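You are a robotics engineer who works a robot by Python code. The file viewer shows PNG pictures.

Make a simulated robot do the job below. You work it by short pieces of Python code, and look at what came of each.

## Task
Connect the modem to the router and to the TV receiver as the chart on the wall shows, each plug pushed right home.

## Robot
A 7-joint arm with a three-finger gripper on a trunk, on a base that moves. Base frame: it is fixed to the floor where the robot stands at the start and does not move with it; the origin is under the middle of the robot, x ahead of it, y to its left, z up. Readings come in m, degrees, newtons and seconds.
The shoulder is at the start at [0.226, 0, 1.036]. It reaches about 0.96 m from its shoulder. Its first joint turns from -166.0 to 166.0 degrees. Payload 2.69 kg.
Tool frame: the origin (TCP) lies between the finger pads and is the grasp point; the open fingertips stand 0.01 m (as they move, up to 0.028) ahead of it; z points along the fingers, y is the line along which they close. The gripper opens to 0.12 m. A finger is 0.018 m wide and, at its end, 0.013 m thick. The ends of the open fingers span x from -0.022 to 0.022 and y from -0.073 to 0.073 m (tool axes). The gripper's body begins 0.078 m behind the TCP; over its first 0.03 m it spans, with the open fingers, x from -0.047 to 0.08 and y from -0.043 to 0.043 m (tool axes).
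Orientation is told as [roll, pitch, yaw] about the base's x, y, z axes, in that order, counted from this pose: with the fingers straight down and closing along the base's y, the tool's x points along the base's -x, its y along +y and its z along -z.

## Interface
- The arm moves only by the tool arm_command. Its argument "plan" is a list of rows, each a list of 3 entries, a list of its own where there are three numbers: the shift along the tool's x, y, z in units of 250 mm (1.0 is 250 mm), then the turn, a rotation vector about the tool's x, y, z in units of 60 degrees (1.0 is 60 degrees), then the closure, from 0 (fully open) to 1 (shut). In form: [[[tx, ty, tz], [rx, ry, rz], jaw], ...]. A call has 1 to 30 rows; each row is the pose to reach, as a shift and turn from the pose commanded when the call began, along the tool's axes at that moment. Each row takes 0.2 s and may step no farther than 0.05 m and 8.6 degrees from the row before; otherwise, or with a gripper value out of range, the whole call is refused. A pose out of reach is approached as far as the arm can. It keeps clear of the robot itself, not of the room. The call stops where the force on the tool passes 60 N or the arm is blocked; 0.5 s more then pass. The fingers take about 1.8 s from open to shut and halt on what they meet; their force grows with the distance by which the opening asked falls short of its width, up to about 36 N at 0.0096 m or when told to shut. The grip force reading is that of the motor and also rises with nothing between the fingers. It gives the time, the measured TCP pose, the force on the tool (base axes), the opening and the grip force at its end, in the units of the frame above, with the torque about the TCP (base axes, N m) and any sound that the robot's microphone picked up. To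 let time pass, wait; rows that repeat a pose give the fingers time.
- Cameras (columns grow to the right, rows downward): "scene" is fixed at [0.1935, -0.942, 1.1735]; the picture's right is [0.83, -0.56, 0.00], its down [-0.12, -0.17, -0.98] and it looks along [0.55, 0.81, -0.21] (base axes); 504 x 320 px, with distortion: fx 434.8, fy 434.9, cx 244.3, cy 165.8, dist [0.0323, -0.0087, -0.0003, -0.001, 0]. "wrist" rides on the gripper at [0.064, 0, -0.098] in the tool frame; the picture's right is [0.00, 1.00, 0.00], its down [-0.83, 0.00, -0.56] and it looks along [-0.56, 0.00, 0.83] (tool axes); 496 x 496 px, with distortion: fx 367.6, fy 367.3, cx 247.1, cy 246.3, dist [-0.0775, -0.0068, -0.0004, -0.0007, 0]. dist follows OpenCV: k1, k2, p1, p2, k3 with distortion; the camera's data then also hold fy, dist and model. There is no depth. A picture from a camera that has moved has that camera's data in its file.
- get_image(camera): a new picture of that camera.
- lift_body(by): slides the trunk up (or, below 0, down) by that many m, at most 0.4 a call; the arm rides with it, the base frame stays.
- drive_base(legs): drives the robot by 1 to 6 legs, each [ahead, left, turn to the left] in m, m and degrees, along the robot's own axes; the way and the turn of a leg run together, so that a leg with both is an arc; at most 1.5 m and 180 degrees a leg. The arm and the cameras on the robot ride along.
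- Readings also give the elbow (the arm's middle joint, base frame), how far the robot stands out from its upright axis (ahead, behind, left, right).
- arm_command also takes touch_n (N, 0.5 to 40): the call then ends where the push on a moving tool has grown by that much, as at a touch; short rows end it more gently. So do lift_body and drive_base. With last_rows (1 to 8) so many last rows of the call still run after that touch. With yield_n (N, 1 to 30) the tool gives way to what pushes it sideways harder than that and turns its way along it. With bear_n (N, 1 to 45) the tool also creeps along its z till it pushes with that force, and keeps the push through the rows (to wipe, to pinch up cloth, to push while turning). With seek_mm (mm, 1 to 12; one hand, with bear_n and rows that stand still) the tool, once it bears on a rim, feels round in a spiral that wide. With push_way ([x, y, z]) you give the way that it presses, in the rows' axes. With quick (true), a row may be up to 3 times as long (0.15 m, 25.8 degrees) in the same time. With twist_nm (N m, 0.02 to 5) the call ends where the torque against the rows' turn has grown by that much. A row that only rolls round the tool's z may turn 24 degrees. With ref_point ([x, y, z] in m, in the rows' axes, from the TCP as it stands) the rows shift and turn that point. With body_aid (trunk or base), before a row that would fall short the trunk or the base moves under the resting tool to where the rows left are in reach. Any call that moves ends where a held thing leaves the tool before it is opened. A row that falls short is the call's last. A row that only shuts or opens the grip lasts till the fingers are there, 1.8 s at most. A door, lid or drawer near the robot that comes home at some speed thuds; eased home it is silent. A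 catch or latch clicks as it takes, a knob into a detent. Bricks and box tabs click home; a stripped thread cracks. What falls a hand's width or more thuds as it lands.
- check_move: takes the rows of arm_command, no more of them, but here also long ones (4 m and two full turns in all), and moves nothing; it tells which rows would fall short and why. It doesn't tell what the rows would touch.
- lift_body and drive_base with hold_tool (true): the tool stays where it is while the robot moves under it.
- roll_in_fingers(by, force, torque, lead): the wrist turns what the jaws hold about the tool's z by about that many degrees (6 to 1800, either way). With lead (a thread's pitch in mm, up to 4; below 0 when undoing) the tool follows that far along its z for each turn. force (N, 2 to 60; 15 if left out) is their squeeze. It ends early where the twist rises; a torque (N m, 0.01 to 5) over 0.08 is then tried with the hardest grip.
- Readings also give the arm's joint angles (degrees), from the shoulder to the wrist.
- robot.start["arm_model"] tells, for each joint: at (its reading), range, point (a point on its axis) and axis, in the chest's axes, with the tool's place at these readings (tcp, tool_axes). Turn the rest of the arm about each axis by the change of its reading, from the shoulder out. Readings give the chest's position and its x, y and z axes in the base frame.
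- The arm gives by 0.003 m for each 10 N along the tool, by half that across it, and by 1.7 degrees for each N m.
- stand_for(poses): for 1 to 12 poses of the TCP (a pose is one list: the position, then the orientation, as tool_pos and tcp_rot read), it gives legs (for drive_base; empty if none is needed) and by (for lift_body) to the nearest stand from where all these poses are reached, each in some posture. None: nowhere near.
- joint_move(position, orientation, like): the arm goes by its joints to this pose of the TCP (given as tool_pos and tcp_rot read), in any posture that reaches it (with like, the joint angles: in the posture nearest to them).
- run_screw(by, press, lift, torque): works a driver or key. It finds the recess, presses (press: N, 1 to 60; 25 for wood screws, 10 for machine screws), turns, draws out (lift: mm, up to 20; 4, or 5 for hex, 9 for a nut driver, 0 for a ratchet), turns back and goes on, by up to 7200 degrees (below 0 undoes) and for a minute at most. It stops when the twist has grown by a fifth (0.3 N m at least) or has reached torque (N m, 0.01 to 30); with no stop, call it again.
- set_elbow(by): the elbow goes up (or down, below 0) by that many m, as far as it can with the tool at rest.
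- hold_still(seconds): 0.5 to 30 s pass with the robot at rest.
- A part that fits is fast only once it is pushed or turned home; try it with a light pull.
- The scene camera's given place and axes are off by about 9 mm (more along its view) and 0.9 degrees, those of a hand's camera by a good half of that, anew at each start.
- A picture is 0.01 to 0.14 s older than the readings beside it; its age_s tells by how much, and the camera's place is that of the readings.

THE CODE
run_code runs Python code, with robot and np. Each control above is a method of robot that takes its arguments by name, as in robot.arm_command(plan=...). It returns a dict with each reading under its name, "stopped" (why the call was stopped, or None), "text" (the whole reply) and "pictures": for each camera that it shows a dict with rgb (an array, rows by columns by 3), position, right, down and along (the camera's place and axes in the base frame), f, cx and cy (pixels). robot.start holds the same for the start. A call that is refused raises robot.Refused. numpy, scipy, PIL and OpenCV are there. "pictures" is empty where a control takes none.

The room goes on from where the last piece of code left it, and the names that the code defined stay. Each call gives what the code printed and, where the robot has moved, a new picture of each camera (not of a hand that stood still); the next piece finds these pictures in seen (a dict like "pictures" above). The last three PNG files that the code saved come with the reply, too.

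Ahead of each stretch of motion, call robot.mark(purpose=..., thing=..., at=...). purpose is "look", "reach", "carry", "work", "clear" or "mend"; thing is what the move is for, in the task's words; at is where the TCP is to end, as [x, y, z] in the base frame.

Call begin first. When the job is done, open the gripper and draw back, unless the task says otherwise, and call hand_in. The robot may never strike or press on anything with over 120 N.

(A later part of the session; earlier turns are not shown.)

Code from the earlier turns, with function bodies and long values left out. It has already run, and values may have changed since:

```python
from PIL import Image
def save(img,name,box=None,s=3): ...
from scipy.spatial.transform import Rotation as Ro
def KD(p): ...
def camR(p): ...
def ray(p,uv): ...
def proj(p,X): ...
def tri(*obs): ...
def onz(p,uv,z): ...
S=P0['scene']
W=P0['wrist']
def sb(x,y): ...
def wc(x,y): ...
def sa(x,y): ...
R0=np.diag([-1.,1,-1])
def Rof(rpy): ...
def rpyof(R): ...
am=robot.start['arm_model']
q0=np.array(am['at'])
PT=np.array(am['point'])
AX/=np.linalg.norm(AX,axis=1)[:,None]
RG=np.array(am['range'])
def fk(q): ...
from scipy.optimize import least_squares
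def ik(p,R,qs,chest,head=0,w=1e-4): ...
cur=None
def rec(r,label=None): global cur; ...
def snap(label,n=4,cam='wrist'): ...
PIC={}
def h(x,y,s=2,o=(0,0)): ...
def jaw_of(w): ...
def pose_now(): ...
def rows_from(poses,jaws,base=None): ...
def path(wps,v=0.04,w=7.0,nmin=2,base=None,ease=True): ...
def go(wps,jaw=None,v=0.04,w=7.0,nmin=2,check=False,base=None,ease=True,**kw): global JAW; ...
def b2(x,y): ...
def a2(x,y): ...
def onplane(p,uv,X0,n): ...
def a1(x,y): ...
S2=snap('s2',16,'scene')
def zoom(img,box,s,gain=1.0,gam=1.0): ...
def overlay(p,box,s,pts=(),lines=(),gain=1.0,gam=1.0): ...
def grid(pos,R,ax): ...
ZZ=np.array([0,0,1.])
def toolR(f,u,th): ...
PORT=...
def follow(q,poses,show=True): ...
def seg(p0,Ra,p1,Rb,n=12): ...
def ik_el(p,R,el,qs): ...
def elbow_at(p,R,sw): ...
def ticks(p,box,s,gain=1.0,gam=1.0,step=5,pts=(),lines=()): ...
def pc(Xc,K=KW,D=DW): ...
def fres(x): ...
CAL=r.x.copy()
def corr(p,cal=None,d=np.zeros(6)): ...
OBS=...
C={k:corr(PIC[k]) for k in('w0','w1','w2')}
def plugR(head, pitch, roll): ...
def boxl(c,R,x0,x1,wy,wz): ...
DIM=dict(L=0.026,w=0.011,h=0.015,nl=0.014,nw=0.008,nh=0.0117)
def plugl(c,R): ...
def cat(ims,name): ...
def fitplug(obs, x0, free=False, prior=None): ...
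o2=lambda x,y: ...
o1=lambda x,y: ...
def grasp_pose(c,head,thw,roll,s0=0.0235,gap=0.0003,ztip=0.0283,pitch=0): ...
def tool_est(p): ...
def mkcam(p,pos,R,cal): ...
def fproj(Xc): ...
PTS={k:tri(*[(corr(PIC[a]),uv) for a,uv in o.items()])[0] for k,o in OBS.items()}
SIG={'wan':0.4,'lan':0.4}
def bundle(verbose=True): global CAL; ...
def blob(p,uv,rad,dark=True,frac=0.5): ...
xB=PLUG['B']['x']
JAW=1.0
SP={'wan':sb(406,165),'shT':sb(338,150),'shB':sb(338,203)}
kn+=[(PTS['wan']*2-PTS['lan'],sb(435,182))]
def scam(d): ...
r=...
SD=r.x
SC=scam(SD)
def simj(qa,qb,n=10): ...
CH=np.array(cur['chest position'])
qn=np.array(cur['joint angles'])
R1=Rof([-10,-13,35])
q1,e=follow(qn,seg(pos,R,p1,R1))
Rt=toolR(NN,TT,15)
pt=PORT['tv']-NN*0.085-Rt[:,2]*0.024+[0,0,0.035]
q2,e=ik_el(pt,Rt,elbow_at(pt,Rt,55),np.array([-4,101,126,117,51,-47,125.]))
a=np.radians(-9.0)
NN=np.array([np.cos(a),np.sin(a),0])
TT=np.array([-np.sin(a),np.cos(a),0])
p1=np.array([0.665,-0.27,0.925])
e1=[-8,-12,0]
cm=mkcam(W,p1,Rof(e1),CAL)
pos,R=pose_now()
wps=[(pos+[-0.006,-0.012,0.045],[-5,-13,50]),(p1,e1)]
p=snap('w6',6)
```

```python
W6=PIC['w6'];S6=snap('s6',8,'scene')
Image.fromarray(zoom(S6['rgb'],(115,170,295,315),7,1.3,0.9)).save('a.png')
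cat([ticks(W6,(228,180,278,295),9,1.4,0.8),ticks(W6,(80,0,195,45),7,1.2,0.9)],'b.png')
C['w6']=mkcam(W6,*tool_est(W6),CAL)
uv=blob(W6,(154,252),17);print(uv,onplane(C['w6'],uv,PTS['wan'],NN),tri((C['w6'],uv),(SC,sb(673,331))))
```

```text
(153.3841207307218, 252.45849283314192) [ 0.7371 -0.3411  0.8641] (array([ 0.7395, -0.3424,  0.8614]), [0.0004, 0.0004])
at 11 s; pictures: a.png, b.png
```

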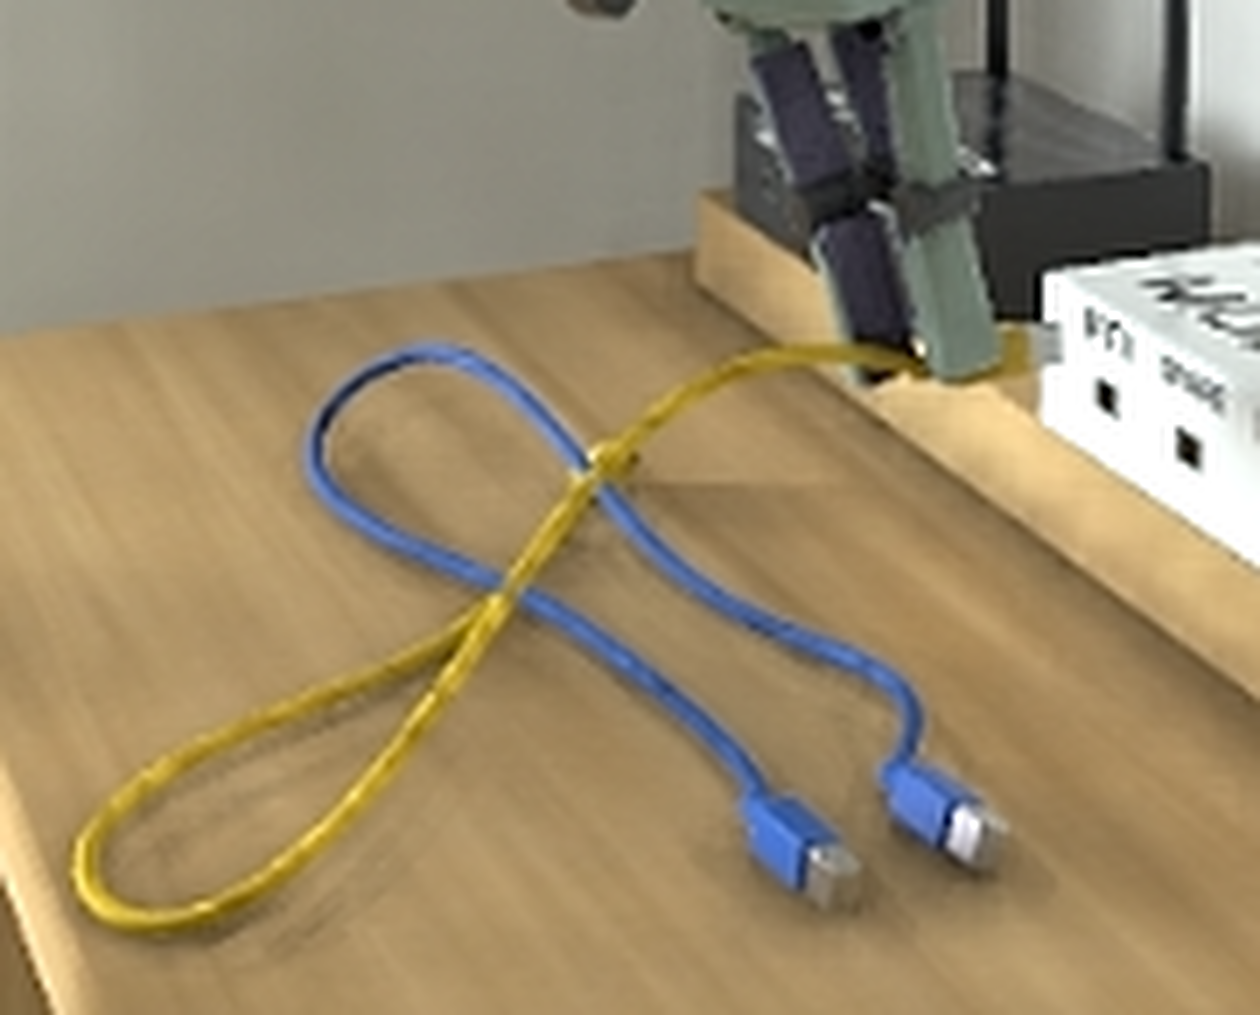

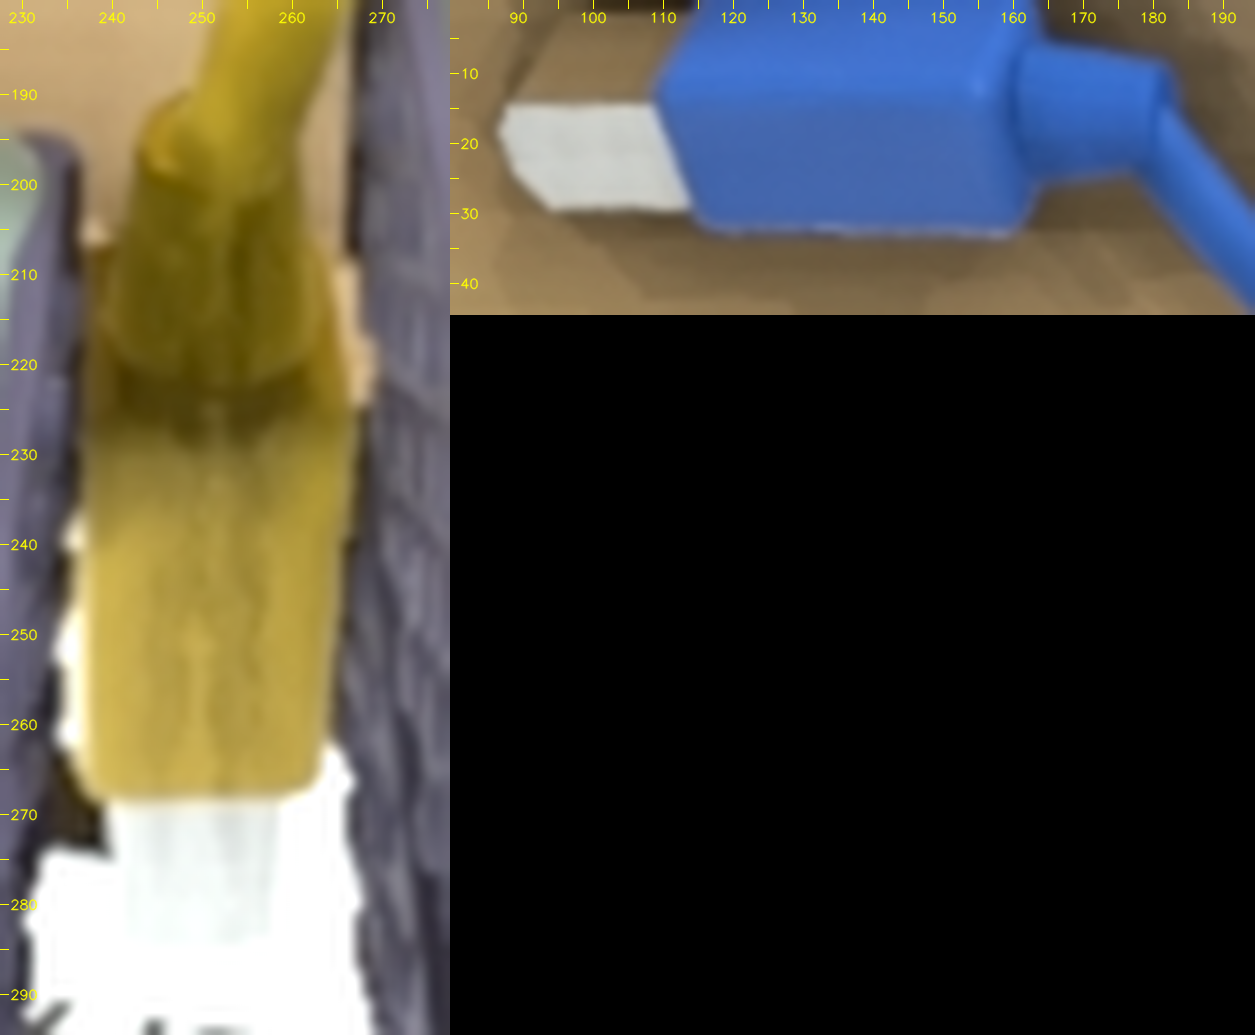

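```python
def toolcam(p): return mkcam(p,np.zeros(3),R0.copy(),CAL)   # a frame in which the tool points straight down, yaw 0
def fit_in_hand(p,corners,x0,sig=(0.003,0.003,0.0005,10,0.7,6)):
    c=toolcam(p);x0=np.array(x0,float)
    x,f=fitplug([(c,l,uv) for l,uv in corners],x0,prior=lambda x:(x-x0)/np.array(sig)*0.7)
    print('in hand',x,f.round(1));return x
xh0=[0.0236,0,-0.0312,0,-12.6,4]
xh=fit_in_hand(W6,[((0,-1,1),(236.3,269.3)),((0,1,1),(263.8,268)),((1,-1,1),(236.3,226.5)),((1,1,1),(267,225.5)),((1,-1,-1),(236.5,206)),((1,1,-1),(263.5,204.5))],xh0)
DIM['nl']=0.013
overlay(toolcam(PIC['w5']),(228,180,278,295),9,(),plugl(xh[:3],plugR(*xh[3:])),1.4,0.8).save('a.png')
def hand_for(xh,X,back=0.0,side=1,up=0.0):
    """tool pose that puts the boot's front centre at X-NN*back, plug along NN, its long side along side*TT"""
    Rp=np.array([NN,np.cross(side*TT,NN),side*TT]).T
    Rh=R0.T@plugR(*xh[3:]);ch=R0.T@xh[:3]
    R=Rp@Rh.T
    return X-NN*back+ZZ*up-R@ch,R
PORT['tv']=np.array([0.699,-0.587,0.8625])
pt,Rt=hand_for(xh,PORT['tv'],0.075,1,0.025);print(pt,rpyof(Rt),Rt)
qn=np.array(cur['joint angles'])
q2,e=ik_el(pt,Rt,elbow_at(pt,Rt,55),np.array([-4,101,126,117,51,-47,125.]));print(q2.round(0),e)
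simj(qn,q2)
print(proj(mkcam(W,pt,Rt,CAL),[PORT['tv'],PORT['out']]))
```

```text
in hand [  0.0234  -0.0007  -0.0314  -1.2274 -12.3874   4.397 ] [-0.  -0.3  0.3  0.1 -0.2 -0.1  0.5  0.1 -1.6 -0.3  1.   0.5 -0.  -0.2
 -0.2 -0.1  0.2  0. ]
[ 0.5997 -0.5454  0.8892] [-85.7055   0.2816   3.444 ] [[-0.9982 -0.0094  0.0595]
 [-0.0601  0.0745 -0.9954]
 [ 0.0049 -0.9972 -0.0749]]
[ -2. 109. 125. 128.  44. -47. 127.] 2.642625002793373e-05
[ 0.664 -0.272  0.926] z [ 0.21 -0.14 -0.97] -x [ 0.98 -0.    0.21] wr [ 0.62 -0.24  1.15] el [0.67 0.12 1.13]
[ 0.626 -0.32   0.903] z [ 0.04 -0.27 -0.96] -x [ 0.99 -0.13  0.08] wr [ 0.62 -0.26  1.13] el [0.67 0.1  1.13]
[ 0.588 -0.364  0.889] z [-0.12 -0.4  -0.91] -x [ 0.97 -0.24 -0.02] wr [ 0.62 -0.27  1.1 ] el [0.68 0.08 1.13]
[ 0.554 -0.403  0.884] z [-0.25 -0.51 -0.83] -x [ 0.95 -0.31 -0.1 ] wr [ 0.61 -0.28  1.08] el [0.69 0.07 1.13]
[ 0.528 -0.438  0.884] z [-0.35 -0.61 -0.71] -x [ 0.92 -0.36 -0.14] wr [ 0.61 -0.29  1.05] el [0.69 0.05 1.13]
[ 0.513 -0.469  0.887] z [-0.39 -0.71 -0.59] -x [ 0.91 -0.37 -0.16] wr [ 0.61 -0.3   1.03] el [0.7  0.03 1.13]
[ 0.51  -0.497  0.892] z [-0.39 -0.8  -0.46] -x [ 0.92 -0.36 -0.16] wr [ 0.6  -0.31  1.  ] el [0.7  0.01 1.14]
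[ 0.518 -0.52   0.894] z [-0.33 -0.88 -0.35] -x [ 0.94 -0.3  -0.14] wr [ 0.6  -0.31  0.98] el [ 0.7  -0.01  1.14]
[ 0.537 -0.536  0.895] z [-0.23 -0.94 -0.24] -x [ 0.97 -0.21 -0.11] wr [ 0.59 -0.31  0.95] el [ 0.7  -0.02  1.14]
[ 0.565 -0.545  0.893] z [-0.1  -0.98 -0.15] -x [ 0.99 -0.09 -0.07] wr [ 0.59 -0.31  0.93] el [ 0.7  -0.04  1.14]
[ 0.6   -0.545  0.889] z [ 0.06 -1.   -0.07] -x [ 1.    0.06 -0.  ] wr [ 0.59 -0.31  0.91] el [ 0.7  -0.06  1.14]
[[288.5323 340.9492]
 [301.1901 426.6372]]
at 11 s; pictures: a.png
```

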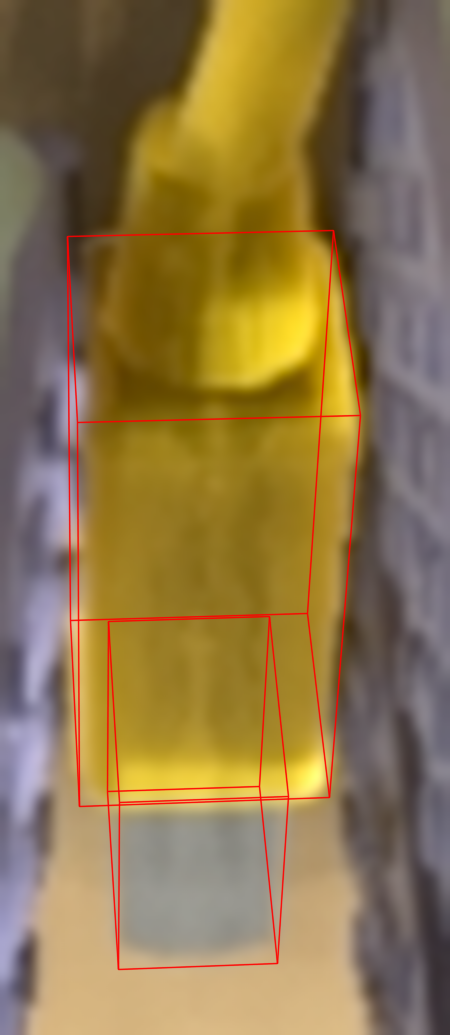

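```python
pt,Rt=hand_for(xh,PORT['tv'],0.075,1,0.004)
q2,e=ik_el(pt,Rt,elbow_at(pt,Rt,55),q2);print(pt,rpyof(Rt),q2.round(0),e)
zs=[(fk(qn+(q2-qn)*t)[0]+CH)[2] for t in np.linspace(0,1,21)];print(min(zs))
r=rec(robot.joint_move(position=pt.tolist(),orientation=rpyof(Rt).tolist(),like=q2.tolist()))
p=snap('w7',6);save(p['rgb'],'a.png',None,2)
```

```text
[ 0.5997 -0.5454  0.8682] [-85.7055   0.2816   3.444 ] [ -0. 107. 128. 126.  46. -49. 127.] 2.666205424724702e-05
0.8682583239292735
Traceback (most recent call last):
  File "code30", line 5, in <module>
    r=rec(robot.joint_move(position=pt.tolist(),orientation=rpyof(Rt).tolist(),like=q2.tolist()))
          ~~~~~~~~~~~~~~~~^^^^^^^^^^^^^^^^^^^^^^^^^^^^^^^^^^^^^^^^^^^^^^^^^^^^^^^^^^^^^^^^^^^^^^
Refused: it found no way there; nothing moved
at 11 s; pictures: scene, wrist
```

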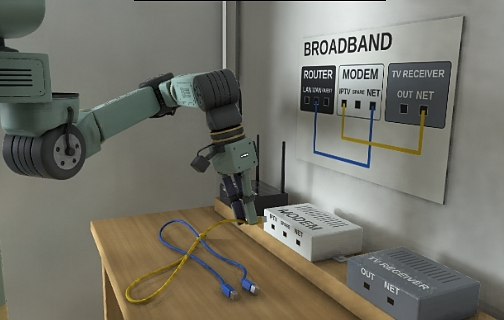

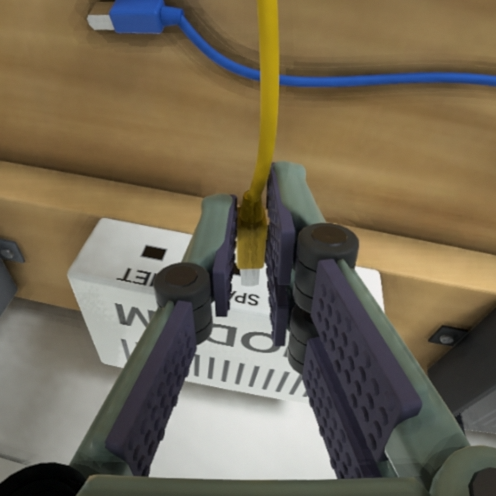

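```python
def jpath(qa,qb,n):
    pos,R=pose_now();pa,Ra,_=fk(qa);off=pos-(pa+CH)
    out=[]
    for t in np.linspace(0,1,n+1)[1:]:
        p,Rr,_=fk(qa+(qb-qa)*t);out.append((p+CH+off*(1-t),Rr))
    return out
ps=jpath(qn,q2,20)
rr=robot.check_move(plan=rows_from(ps,[1]*len(ps)));print(rr)
pos,R=pose_now()
rr=robot.check_move(plan=rows_from(seg(pos,R,pt+[0,0,0.05],Rt,14),[1]*14));print(rr)
print(robot.stand_for(poses=[pt.tolist()+rpyof(Rt).tolist()]))
```

```text
{'stopped': None, 'text': 'every row is in reach', 'every row is in reach': '', 'pictures': {}}
{'stopped': None, 'text': 'every row is in reach', 'every row is in reach': '', 'pictures': {}}
{'stopped': None, 'text': 'legs: []\nby: 0.0', 'legs': [], 'by': 0.0, 'pictures': {}}
at 11 s; pictures: scene, wrist
```

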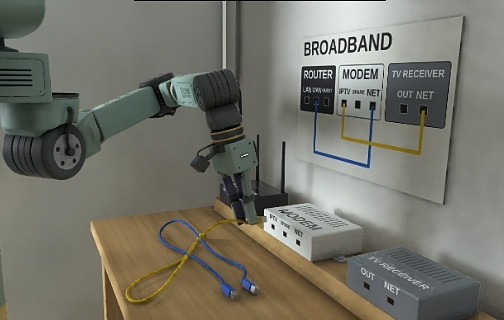

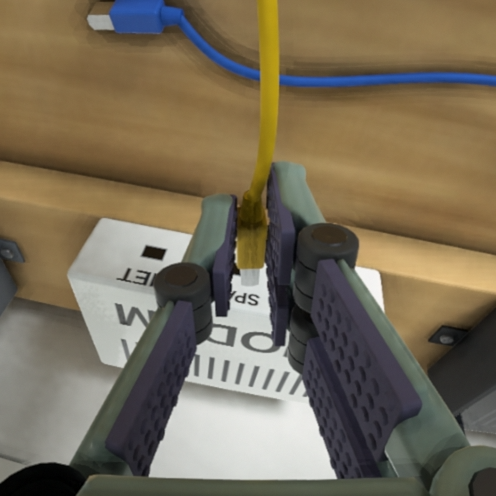

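```python
pt,Rt=hand_for(xh,PORT['tv'],0.085,1,0.05)
q2,e=ik_el(pt,Rt,elbow_at(pt,Rt,58),q2);print(pt,rpyof(Rt),q2.round(0),e)
try:
    r=rec(robot.joint_move(position=pt.tolist(),orientation=rpyof(Rt).tolist(),like=q2.tolist()))
    p=snap('w7',6);save(p['rgb'],'a.png',None,2)
except robot.Refused as ex: print('refused',ex)
```

```text
[ 0.5898 -0.5438  0.9142] [-85.7055   0.2816   3.444 ] [ -4. 110. 120. 131.  39. -45. 131.] 2.616641595312137e-05
refused it found no way there; nothing moved
at 11 s; pictures: scene, wrist
```

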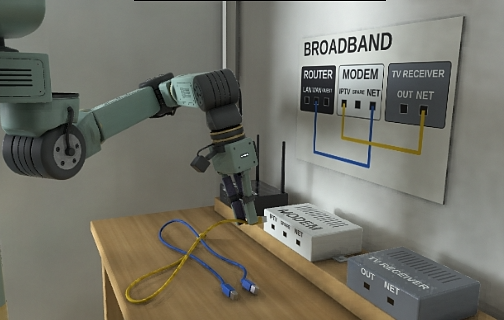

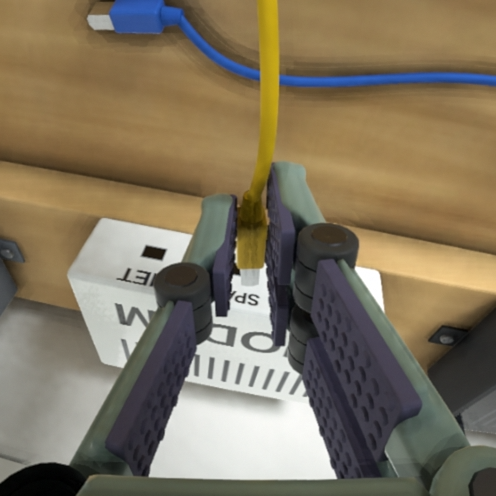

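```python
pt,Rt=hand_for(xh,PORT['tv'],0.075,1,0.03)
q2,e=ik_el(pt,Rt,elbow_at(pt,Rt,55),q2)
ps=jpath(qn,q2,20)[:16]
print(ps[-1][0],(qn+(q2-qn)*0.8).round(0),min(p[0][2] for p in ps))
rows=rows_from(ps,[1]*len(ps));print(robot.check_move(plan=rows)['text'])
r=rec(robot.arm_command(plan=rows))
p=snap('w7',6);save(p['rgb'],'a.png',None,2)
```

```text
[ 0.5372 -0.5357  0.8984] [ -8. 109. 115. 129.  51. -20. 117.] 0.884055505033493
every row is in reach
{'stopped': 'stopped in row 16: the arm was blocked (forearm on something outside); the commanded pose is now the measured one', 'clock': 15.8, 'tool_pos': [0.5266, -0.5242, 0.8994], 'tcp_rot': [-71.6, 7.0, -15.9], 'ft_force': [-0.7, 0.2, 0.4], 'moment': [0.02, -0.01, 0.01], 'grip_width': 0.0124, 'grip_force': 36.2, 'joint angles': [-17.9, 64.3, 88.4, 129.8, 110.0, 35.6, 82.0], 'elbow': [0.675, 0.026, 0.877]}
["joints allow a turn about the tool's z of: [160.0, -270.0]", 'the forearm leant on something, up to 45 N', 'hardest press of base, trunk or arm so far: 39 N', 'stops so far: 1', 'stopped in row 16: the arm was blocked (forearm on something outside); the commanded pose is now the measured one']
at 16 s; hardest press of base, trunk or arm so far: 39 N; pictures: scene, wrist, a.png
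```

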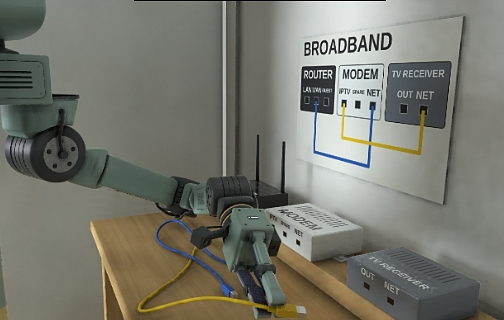

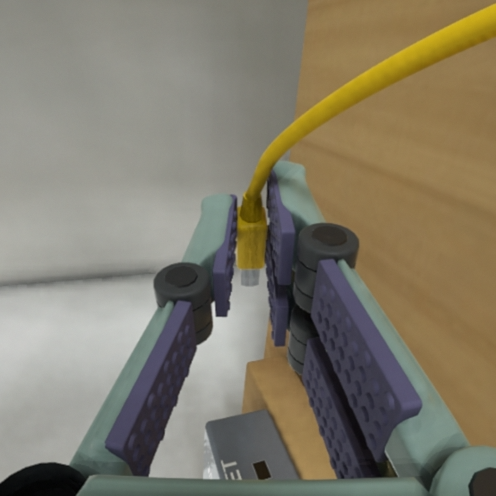

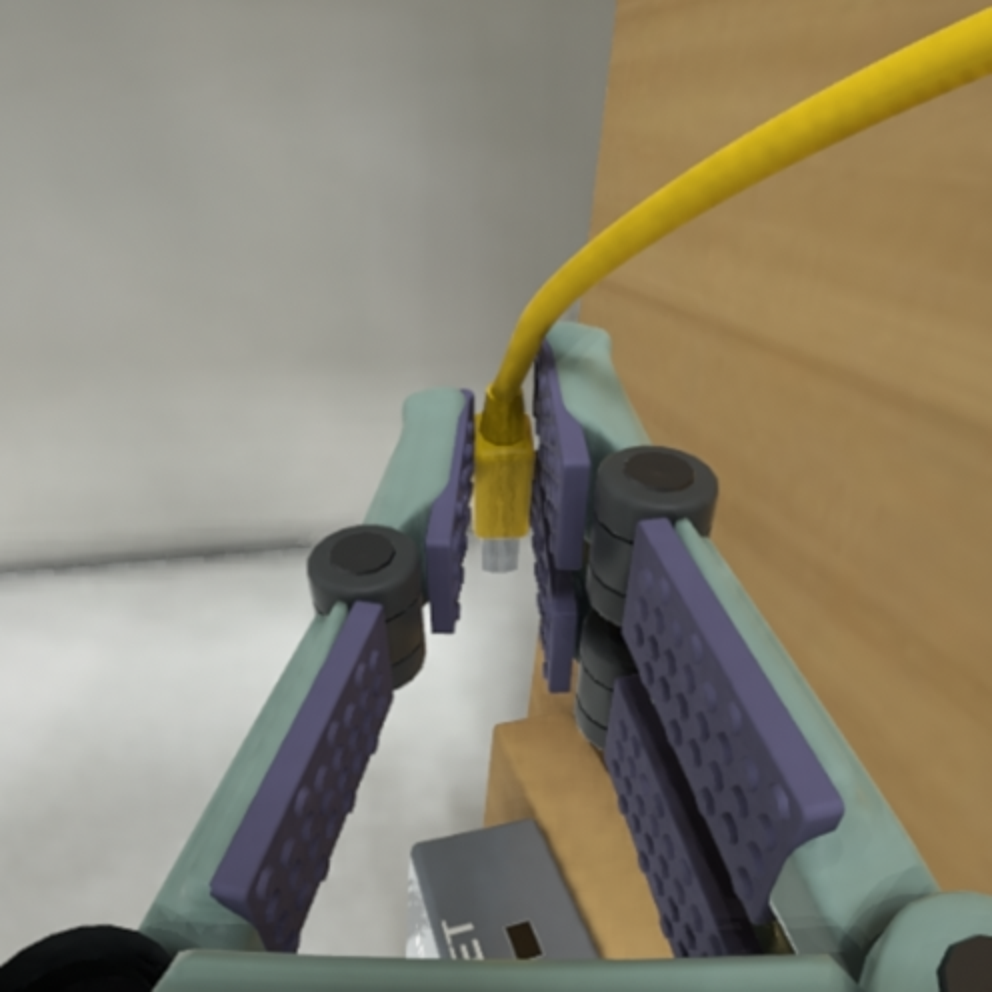

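```python
print(r['text'])
CH=np.array(cur['chest position']);SH=CH+[0.1,0,0]
pos,R=pose_now();qn=np.array(cur['joint angles']);q=qn.copy()
for sw in range(110,30,-6):
    el=elbow_at(pos,R,sw);q,e=ik_el(pos,R,el,q);print(sw,q.round(0),el.round(3))
S7=snap('s7',6,'scene');Image.fromarray(zoom(S7['rgb'],(110,150,330,320),6,1.3,0.9)).save('a.png')
```

```text
clock: 15.8
tool_pos: [0.5266, -0.5242, 0.8994]
tcp_rot: [-71.6, 7.0, -15.9]
ft_force: [-0.7, 0.2, 0.4]
moment: [0.02, -0.01, 0.01]
grip_width: 0.0124
grip_force: 36.2
joint angles: [-17.9, 64.3, 88.4, 129.8, 110.0, 35.6, 82.0]
elbow: [0.675, 0.026, 0.877]
joints allow a turn about the tool's z of: [160.0, -270.0]
the forearm leant on something, up to 45 N
trunk travel left (down, up): [-0.61, 0.003]
robot x, y, heading: [0.1281, -0.039, 0.1]
stands out: [0.619, 0.306, 0.306, 0.519]
chest position: [0.2546, -0.039, 1.0328]
chest axes: [[1.0, 0.0014, -0.0002], [-0.0014, 1.0, 0.0], [0.0002, 0.0, 1.0]]
hardest press of base, trunk or arm so far: 39 N
stops so far: 1
stopped in row 16: the arm was blocked (forearm on something outside); the commanded pose is now the measured one
110 [-18.  68.  90. 130. 110.  32.  80.] [0.683 0.031 0.898]
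104 [-18.  73.  93. 130. 111.  27.  76.] [0.694 0.034 0.929]
98 [-18.  79.  95. 130. 112.  22.  72.] [0.702 0.034 0.96 ]
92 [-17.  84.  98. 130. 116.  17.  65.] [0.707 0.032 0.992]
86 [-16.  90. 100. 130. 124.  12.  54.] [0.71  0.028 1.024]
80 [-15.  95. 103. 130. 143.   8.  33.] [0.711 0.021 1.056]
74 [ -14.  100.  105.  130. -178.    6.   -9.] [0.709 0.013 1.088]
68 [ -12.  105.  108.  130. -141.    8.  -50.] [0.704 0.002 1.118]
62 [ -10.  111.  111.  130. -123.   12.  -70.] [ 0.697 -0.011  1.147]
56 [  -8.  116.  115.  130. -116.   17.  -80.] [ 0.687 -0.025  1.175]
50 [  -5.  120.  119.  130. -112.   22.  -87.] [ 0.675 -0.041  1.2  ]
44 [  -2.  125.  123.  130. -110.   27.  -92.] [ 0.661 -0.059  1.224]
38 [   2.  129.  128.  130. -110.   32.  -95.] [ 0.645 -0.078  1.245]
32 [   7.  134.  134.  130. -110.   37.  -99.] [ 0.627 -0.098  1.264]
at 16 s; hardest press of base, trunk or arm so far: 39 N; pictures: a.png
```

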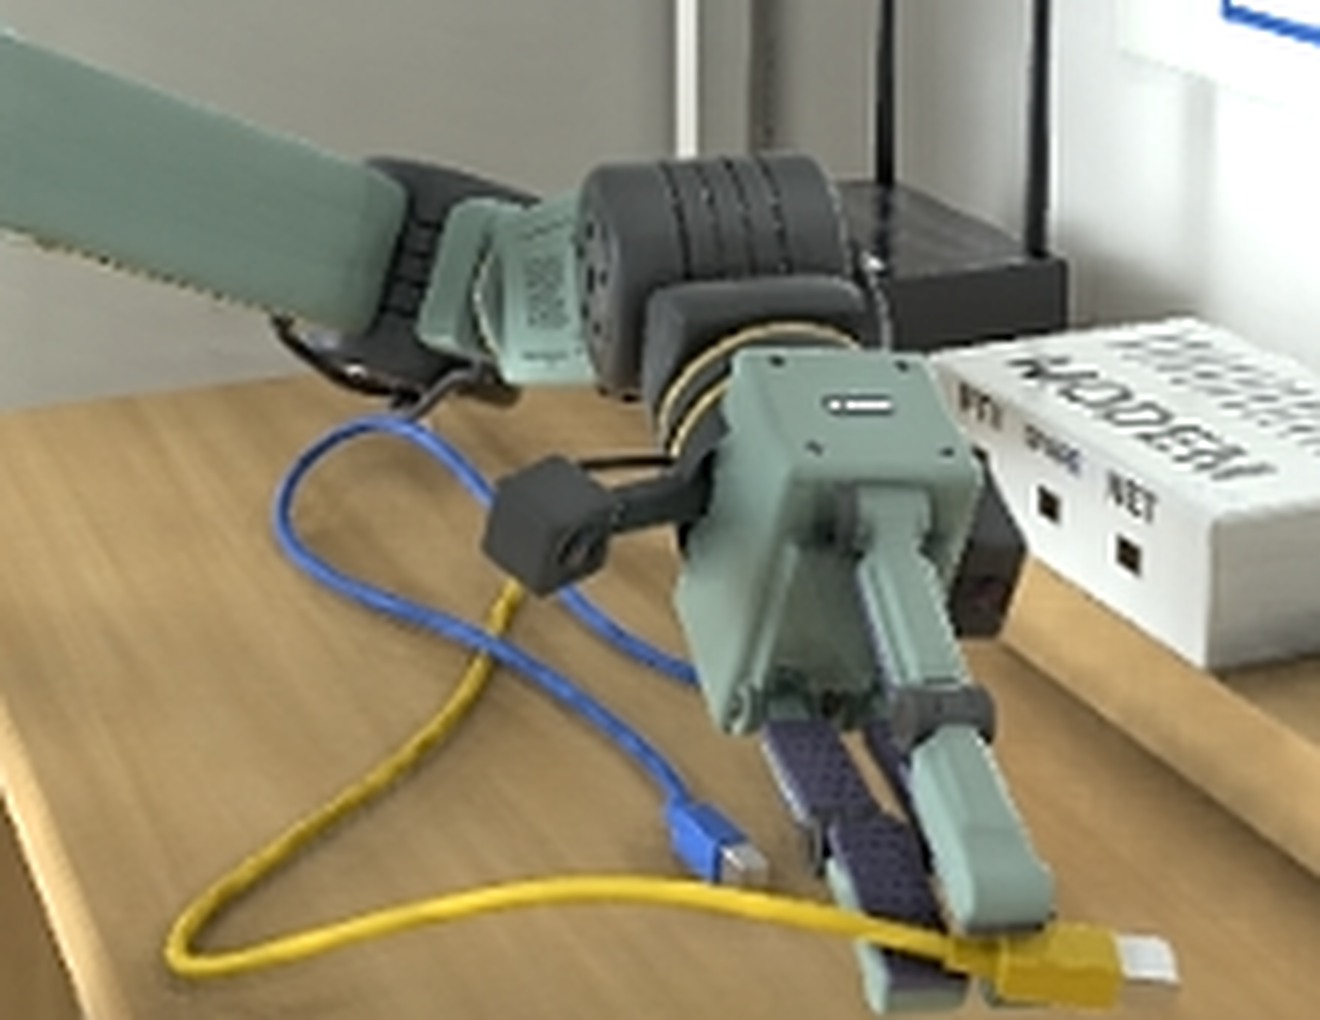

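```python
robot.mark(purpose='mend',thing='elbow off the table',at=cur['tool_pos'])
r=rec(robot.set_elbow(by=0.13))
```

```text
{'stopped': None, 'clock': 17.2, 'tool_pos': [0.5264, -0.5242, 0.8992], 'tcp_rot': [-71.5, 7.0, -15.9], 'ft_force': [0.8, -0.4, -0.8], 'moment': [0.02, -0.02, 0.0], 'grip_width': 0.0124, 'grip_force': 35.4, 'joint angles': [-16.5, 86.0, 98.9, 129.7, 119.7, 15.1, 60.6], 'elbow': [0.7096, 0.0311, 1.0029]}
['hardest press of base, trunk or arm so far: 39 N', 'stops so far: 1']
at 17 s; hardest press of base, trunk or arm so far: 39 N; pictures: scene, wrist
```

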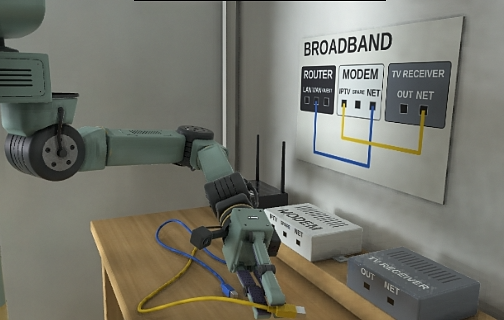

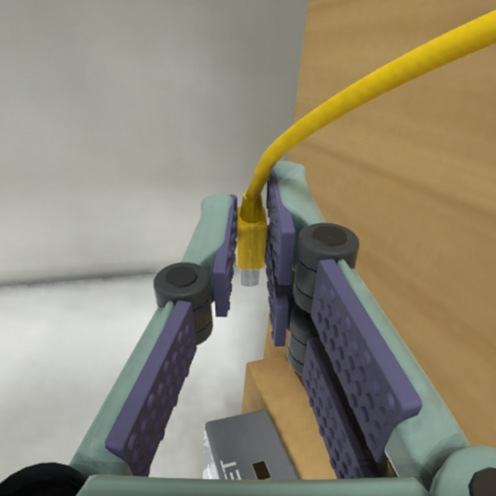

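```python
CH=np.array(cur['chest position']);SH=CH+[0.1,0,0];qn=np.array(cur['joint angles'])
pt,Rt=hand_for(xh,PORT['tv'],0.085,1,0.03)
q2,e=ik_el(pt,Rt,elbow_at(pt,Rt,58),q2);print(pt,rpyof(Rt),q2.round(0),e)
simj(qn,q2,6)
robot.mark(purpose='carry',thing='yellow cable plug to TV receiver NET',at=pt.round(4).tolist())
try:
    r=rec(robot.joint_move(position=pt.tolist(),orientation=rpyof(Rt).tolist(),like=q2.tolist()))
    p=snap('w8',6);save(p['rgb'],'a.png',None,2)
except robot.Refused as ex: print('refused',ex)
```

```text
[ 0.5898 -0.5438  0.8942] [-85.7055   0.2816   3.444 ] [ -3. 108. 123. 129.  41. -46. 131.] 2.6338283345643976e-05
[ 0.525 -0.525  0.899] z [-0.3  -0.9  -0.31] -x [ 0.95 -0.27 -0.12] wr [ 0.59 -0.31  0.97] el [0.71 0.03 1.01]
[ 0.488 -0.522  0.902] z [-0.42 -0.87 -0.25] -x [ 0.91 -0.39 -0.16] wr [ 0.59 -0.32  0.96] el [0.71 0.02 1.03]
[ 0.472 -0.524  0.908] z [-0.46 -0.87 -0.17] -x [ 0.88 -0.43 -0.18] wr [ 0.58 -0.32  0.95] el [0.71 0.   1.05]
[ 0.476 -0.53   0.914] z [-0.42 -0.9  -0.1 ] -x [ 0.9  -0.4  -0.18] wr [ 0.58 -0.32  0.94] el [ 0.71 -0.01  1.07]
[ 0.499 -0.539  0.914] z [-0.32 -0.95 -0.05] -x [ 0.94 -0.31 -0.16] wr [ 0.57 -0.32  0.93] el [ 0.71 -0.02  1.09]
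[ 0.538 -0.546  0.907] z [-0.15 -0.99 -0.05] -x [ 0.98 -0.15 -0.11] wr [ 0.57 -0.31  0.92] el [ 0.71 -0.04  1.11]
[ 0.59  -0.544  0.894] z [ 0.06 -1.   -0.07] -x [ 1.    0.06 -0.  ] wr [ 0.58 -0.31  0.91] el [ 0.7  -0.05  1.13]
refused it found no way there; nothing moved
at 17 s; hardest press of base, trunk or arm so far: 39 N; pictures: scene, wrist
```

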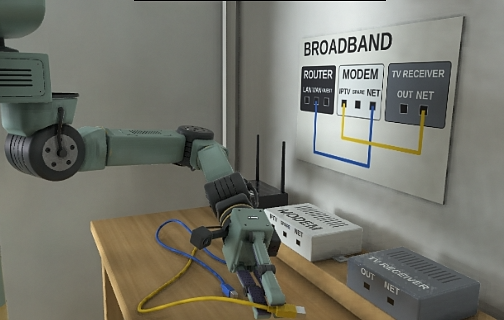

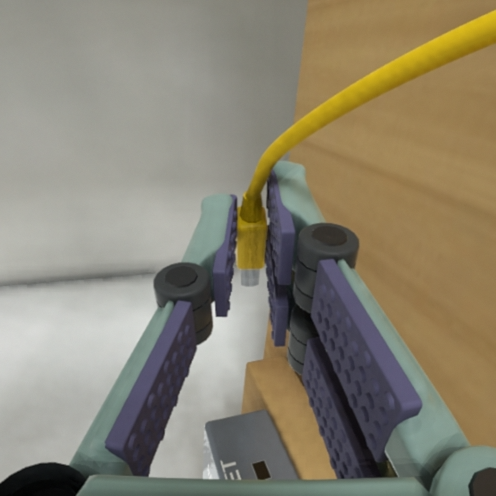

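```python
def miss(q):
    p,R,pts=fk(q);a=pts[5]-pts[1];a/=np.linalg.norm(a);fo=pts[5]-pts[3];fo/=np.linalg.norm(fo)
    return np.degrees(np.arccos(R[:,2]@a)-np.arccos(fo@a))
pa,Ra,_=fk(qn);print(miss(qn))
for dx in(0.015,0.02,0.025,0.03):
    q,e=ik(pa+CH+[dx,0,0],Ra,qn,CH,0,w=1e-4);print(dx,q.round(1),miss(q))
```

```text
-1.0651699539558557
0.015 [-16.5  90.6 100.9 127.9 116.2  10.   61.8] 1.5597448675765895
0.02 [-16.4  92.5 101.8 127.2 115.4   7.9  61.7] 2.4238818331489114
0.025 [-16.2  94.5 102.8 126.6 115.1   5.8  61. ] 3.282814866837998
0.03 [-15.9  96.5 103.9 125.9 115.2   3.5  59.9] 4.136664314904199
at 17 s; hardest press of base, trunk or arm so far: 39 N; pictures: none, as the robot has not moved
```

```python
def miss(q):
    p,R,pts=fk(q);a=pts[5]-pts[1];a/=np.linalg.norm(a);fo=pts[5]-pts[4];fo/=np.linalg.norm(fo)
    return np.degrees(np.arccos(R[:,2]@a)-np.arccos(fo@a))
print(miss(qn))
for dx in(0.025,0.03,0.035,0.04):
    q,e=ik(pa+CH+[dx,0,0],Ra,qn,CH,0,w=1e-4);print(dx,q.round(1),miss(q))
```

```text
-6.6514144298767475
0.025 [-16.2  94.5 102.8 126.6 115.1   5.8  61. ] -2.303416086430994
0.03 [-15.9  96.5 103.9 125.9 115.2   3.5  59.9] -1.4495667236149294
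0.035 [-15.6  98.4 104.9 125.3 115.7   1.4  58.4] -0.6006907967161176
0.04 [-18.5  84.6  97.4 124.6  93.2  15.4  88.4] 0.2391682789270917
at 17 s; hardest press of base, trunk or arm so far: 39 N; pictures: none, as the robot has not moved
```

```python
pos,R=pose_now()
robot.mark(purpose='carry',thing='yellow cable plug to TV receiver NET',at=(pos+[0.0385,0,0]).round(4).tolist())
r=rec(robot.arm_command(plan=rows_from([(pos+[0.0385,0,0],R)],[1])))
qn=np.array(cur['joint angles']);print(miss(qn))
```

```text
{'stopped': None, 'clock': 18.0, 'tool_pos': [0.5645, -0.525, 0.8983], 'tcp_rot': [-71.6, 7.0, -15.9], 'ft_force': [-0.2, 0.7, -1.0], 'moment': [0.02, -0.05, 0.0], 'grip_width': 0.0124, 'grip_force': 36.2, 'joint angles': [-15.4, 99.7, 105.6, 124.8, 109.0, 0.0, 64.4], 'elbow': [0.7071, 0.022, 1.087]}
["joints allow a turn about the tool's z of: [160.0, -360.0]", 'hardest press of base, trunk or arm so far: 39 N', 'stops so far: 1']
0.012332127413195155
at 18 s; hardest press of base, trunk or arm so far: 39 N; pictures: scene, wrist
```

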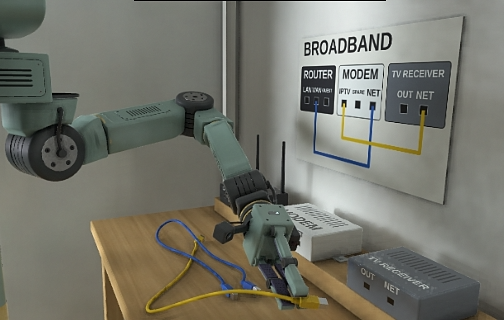

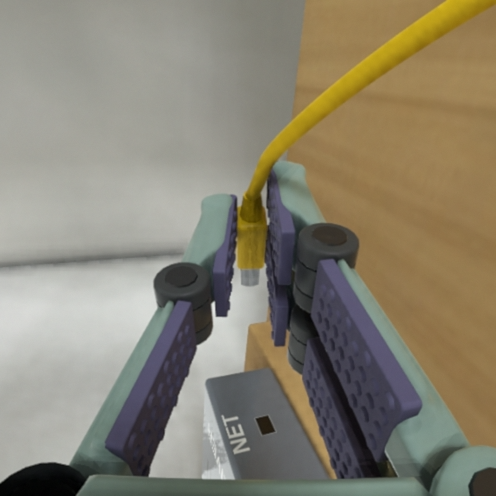

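```python
snap('w8',4);snap('s8',4,'scene')
def fkJ(q):
    R=np.eye(3);t=np.zeros(3);pts=[];axs=[]
    for i in range(7):
        pts.append(R@PT[i]+t);axs.append(R@AX[i])
        Ri=Ro.from_rotvec(AX[i]*np.radians(q[i]-q0[i])).as_matrix()
        t=R@(PT[i]-Ri@PT[i])+t;R=R@Ri
    p=R@np.array(am['tcp'])+t
    J=np.array([np.r_[np.cross(a,p-o),a] for a,o in zip(axs,pts)]).T
    return p,R@np.array(am['tool_axes']).T,pts,J
def simc(q,poses,sub=4,show=0,ch=None):
    ch=CH if ch is None else ch
    q=np.array(q,float);out=[]
    for k,(pt_,Rt_) in enumerate(poses):
        p0_,R0_,_,_=fkJ(q)
        for p_,R_ in seg(p0_,R0_,pt_-ch,Rt_,sub):
            for it in range(3):
                p,R,pts,J=fkJ(q);e=np.r_[p_-p,Ro.from_matrix(R_@R.T).as_rotvec()]
                free=np.ones(7,bool)
                for _ in range(3):
                    Jf=J*free;dq=np.degrees(Jf.T@np.linalg.solve(Jf@Jf.T+1e-6*np.eye(6),e))
                    bad=((q+dq>RG[:,1])&(dq>0))|((q+dq<RG[:,0])&(dq<0))
                    if not (bad&free).any():break
                    free&=~bad
                q=q+dq
        p,R,pts,J=fkJ(q);out.append((q.copy(),pts[3]+ch,pts[5]+ch,np.linalg.norm(p+ch-pt_)))
        if show and (k%show==show-1 or k==len(poses)-1): print(k,q.round(0),'el',out[-1][1].round(3),'wr',out[-1][2].round(3),'err',round(out[-1][3],4))
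    return out
o=simc([-32.6,103.9,74.4,133.5,82.7,86.2,77.7],ps,show=3)
```

```text
2 [-26.  94.  77. 132.  82.  77.  83.] el [0.691 0.088 1.069] wr [ 0.617 -0.263  1.116] err 0.0
5 [-22.  84.  80. 132.  84.  67.  87.] el [0.7   0.06  1.006] wr [ 0.613 -0.283  1.079] err 0.0
8 [-19.  75.  82. 131.  88.  57.  89.] el [0.696 0.04  0.948] wr [ 0.608 -0.298  1.041] err 0.0
11 [-18.  67.  85. 130.  97.  47.  89.] el [0.682 0.028 0.899] wr [ 0.601 -0.309  1.003] err 0.0
14 [-18.  59.  87. 129. 112.  38.  84.] el [0.659 0.023 0.852] wr [ 0.594 -0.314  0.967] err 0.0
15 [-18.  56.  88. 129. 118.  36.  82.] el [0.647 0.022 0.833] wr [ 0.592 -0.314  0.956] err 0.0
at 18 s; hardest press of base, trunk or arm so far: 39 N; pictures: none, as the robot has not moved
```

```python
CH=np.array(cur['chest position']);SH=CH+[0.1,0,0];qn=np.array(cur['joint angles']);pos,R=pose_now()
pt,Rt=hand_for(xh,PORT['tv'],0.05,1,0.0);pe,_=hand_for(xh,PORT['tv'],0,1,0)
for sw in(60,52,45):
    el=elbow_at(pos,R,sw);q,e=ik_el(pos,R,el,np.array([-8,116,115,125,80,-17,95.]));print(sw,q.round(0),el.round(3))
    o=simc(q,seg(pos,R,pt,Rt,4)+seg(pt,Rt,pe,Rt,2),show=2)
```

```text
60 [-11. 111. 114. 125.  88. -13.  80.] [ 0.694 -0.005  1.153]
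1 [ -5. 113. 123. 125.  58. -31. 110.] el [ 0.695 -0.037  1.156] wr [ 0.623 -0.308  0.929] err 0.0
3 [ -1. 107. 128. 123.  50. -46. 122.] el [ 0.705 -0.06   1.121] wr [ 0.61  -0.315  0.882] err 0.0
5 [ -3. 106. 127. 115.  57. -40. 114.] el [ 0.707 -0.049  1.114] wr [ 0.66  -0.323  0.882] err 0.0
52 [ -8. 118. 119. 125.  85. -20.  78.] [ 0.682 -0.026  1.188]
1 [ -3. 115. 126. 125.  59. -34. 107.] el [ 0.689 -0.049  1.171] wr [ 0.623 -0.308  0.929] err 0.0
3 [  1. 109. 130. 123.  50. -48. 120.] el [ 0.701 -0.071  1.133] wr [ 0.61  -0.315  0.882] err 0.0
5 [ -1. 108. 130. 115.  57. -43. 112.] el [ 0.703 -0.061  1.127] wr [ 0.66  -0.323  0.882] err 0.0
45 [ -4. 123. 124. 125.  84. -26.  76.] [ 0.668 -0.047  1.215]
1 [ -0. 119. 129. 125.  60. -37. 103.] el [ 0.681 -0.063  1.188] wr [ 0.623 -0.308  0.929] err 0.0
3 [  3. 112. 133. 123.  50. -51. 117.] el [ 0.695 -0.085  1.148] wr [ 0.61  -0.315  0.882] err 0.0
5 [  2. 111. 133. 115.  57. -46. 109.] el [ 0.698 -0.075  1.142] wr [ 0.66  -0.323  0.882] err 0.0
at 18 s; hardest press of base, trunk or arm so far: 39 N; pictures: none, as the robot has not moved
```

```python
robot.mark(purpose='mend',thing='elbow up for the level hand',at=cur['tool_pos'])
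r=rec(robot.set_elbow(by=0.065))
```

```text
{'stopped': None, 'clock': 19.3, 'tool_pos': [0.5649, -0.5249, 0.8985], 'tcp_rot': [-71.5, 6.9, -15.9], 'ft_force': [0.6, 0.7, 0.0], 'moment': [0.0, 0.01, 0.02], 'grip_width': 0.0124, 'grip_force': 36.4, 'joint angles': [-11.6, 111.0, 112.5, 124.9, 87.6, -11.6, 79.3], 'elbow': [0.6946, -0.0025, 1.1488]}
['hardest press of base, trunk or arm so far: 39 N', 'stops so far: 1']
at 19 s; hardest press of base, trunk or arm so far: 39 N; pictures: scene, wrist
```

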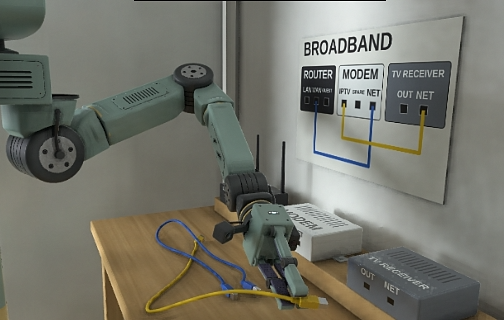

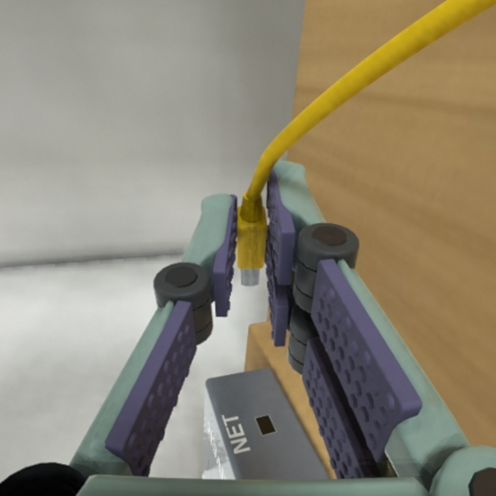

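```python
p=snap('w9',4);C['w9']=mkcam(p,*tool_est(p),CAL);C['w8']=mkcam(PIC['w8'],*tool_est(PIC['w8']),CAL)
uv=blob(p,(265,425),15);X,e=tri((C['w9'],uv),(SC,sb(1042,565)));print(uv,X,e,onplane(C['w9'],uv,PTS['wan'],NN))
OBS['tv']={'w9':uv,'w8':blob(PIC['w8'],(265,425),15)};SIG['tv']=0.4
PORT['tv']=0.5*(X+onplane(C['w9'],uv,PTS['wan'],NN))
def sync():
    global CH,SH,qn
    CH=np.array(cur['chest position']);SH=CH+[0.1,0,0];qn=np.array(cur['joint angles'])
def safe(ps,zmin=0.95,show=0):
    sync();o=simc(qn,ps,show=show)
    ez=min(a[1][2] for a in o);wz=min(a[2][2] for a in o);er=max(a[3] for a in o)
    Q=np.array([a[0] for a in o]);m=np.minimum(Q-RG[:,0],RG[:,1]-Q).min(0)
    print('min elbow z %.3f, max elbow x,y %.3f %.3f, min wrist z %.3f, err %.4f'%(ez,max(a[1][0] for a in o),max(a[1][1] for a in o),wz,er),'margins',m.round(0),'end',Q[-1].round(0))
    return ez>zmin and er<0.003
def run(ps,jaw=None,base=None,zmin=0.95,**kw):
    global JAW
    assert safe(ps,zmin)
    js=[JAW if jaw is None else jaw]*len(ps) if np.ndim(jaw)==0 else jaw
    JAW=js[-1]
    return rec(robot.arm_command(plan=rows_from(ps,js,base),**kw))
pt,Rt=hand_for(xh,PORT['tv'],0.05,1,0.0)
base=(C['w9']['tp'],C['w9']['tR'])
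robot.mark(purpose='carry',thing='yellow cable plug to TV receiver NET',at=pt.round(4).tolist())
r=run(path([(pt,rpyof(Rt))],v=0.02,w=4,base=base),base=base)
p=snap('w10',6);save(p['rgb'],'a.png',(150,180,350,400),5)
```

```text
(265.02912192751666, 424.6097649861338) [ 0.7    -0.5874  0.8617] [0.0007, 0.0007] [ 0.6984 -0.5854  0.8631]
min elbow z 1.123, max elbow x,y 0.705 -0.008, min wrist z 0.882, err 0.0000 margins [153.  10.  19.  22.  88.  68.  50.] end [ -1. 108. 128. 123.  49. -47. 122.]
{'stopped': None, 'clock': 21.1, 'tool_pos': [0.6244, -0.5473, 0.8633], 'tcp_rot': [-85.6, 0.4, 3.6], 'ft_force': [-1.0, -0.7, -0.8], 'moment': [0.01, -0.01, -0.01], 'grip_width': 0.0124, 'grip_force': 36.0, 'joint angles': [-4.2, 103.5, 124.6, 123.3, 48.7, -42.6, 127.3], 'elbow': [0.7131, -0.0418, 1.0975]}
["joints allow a turn about the tool's z of: [60.0, -360.0]", 'hardest press of base, trunk or arm so far: 39 N', 'stops so far: 1']
at 21 s; hardest press of base, trunk or arm so far: 39 N; pictures: scene, wrist, a.png
```

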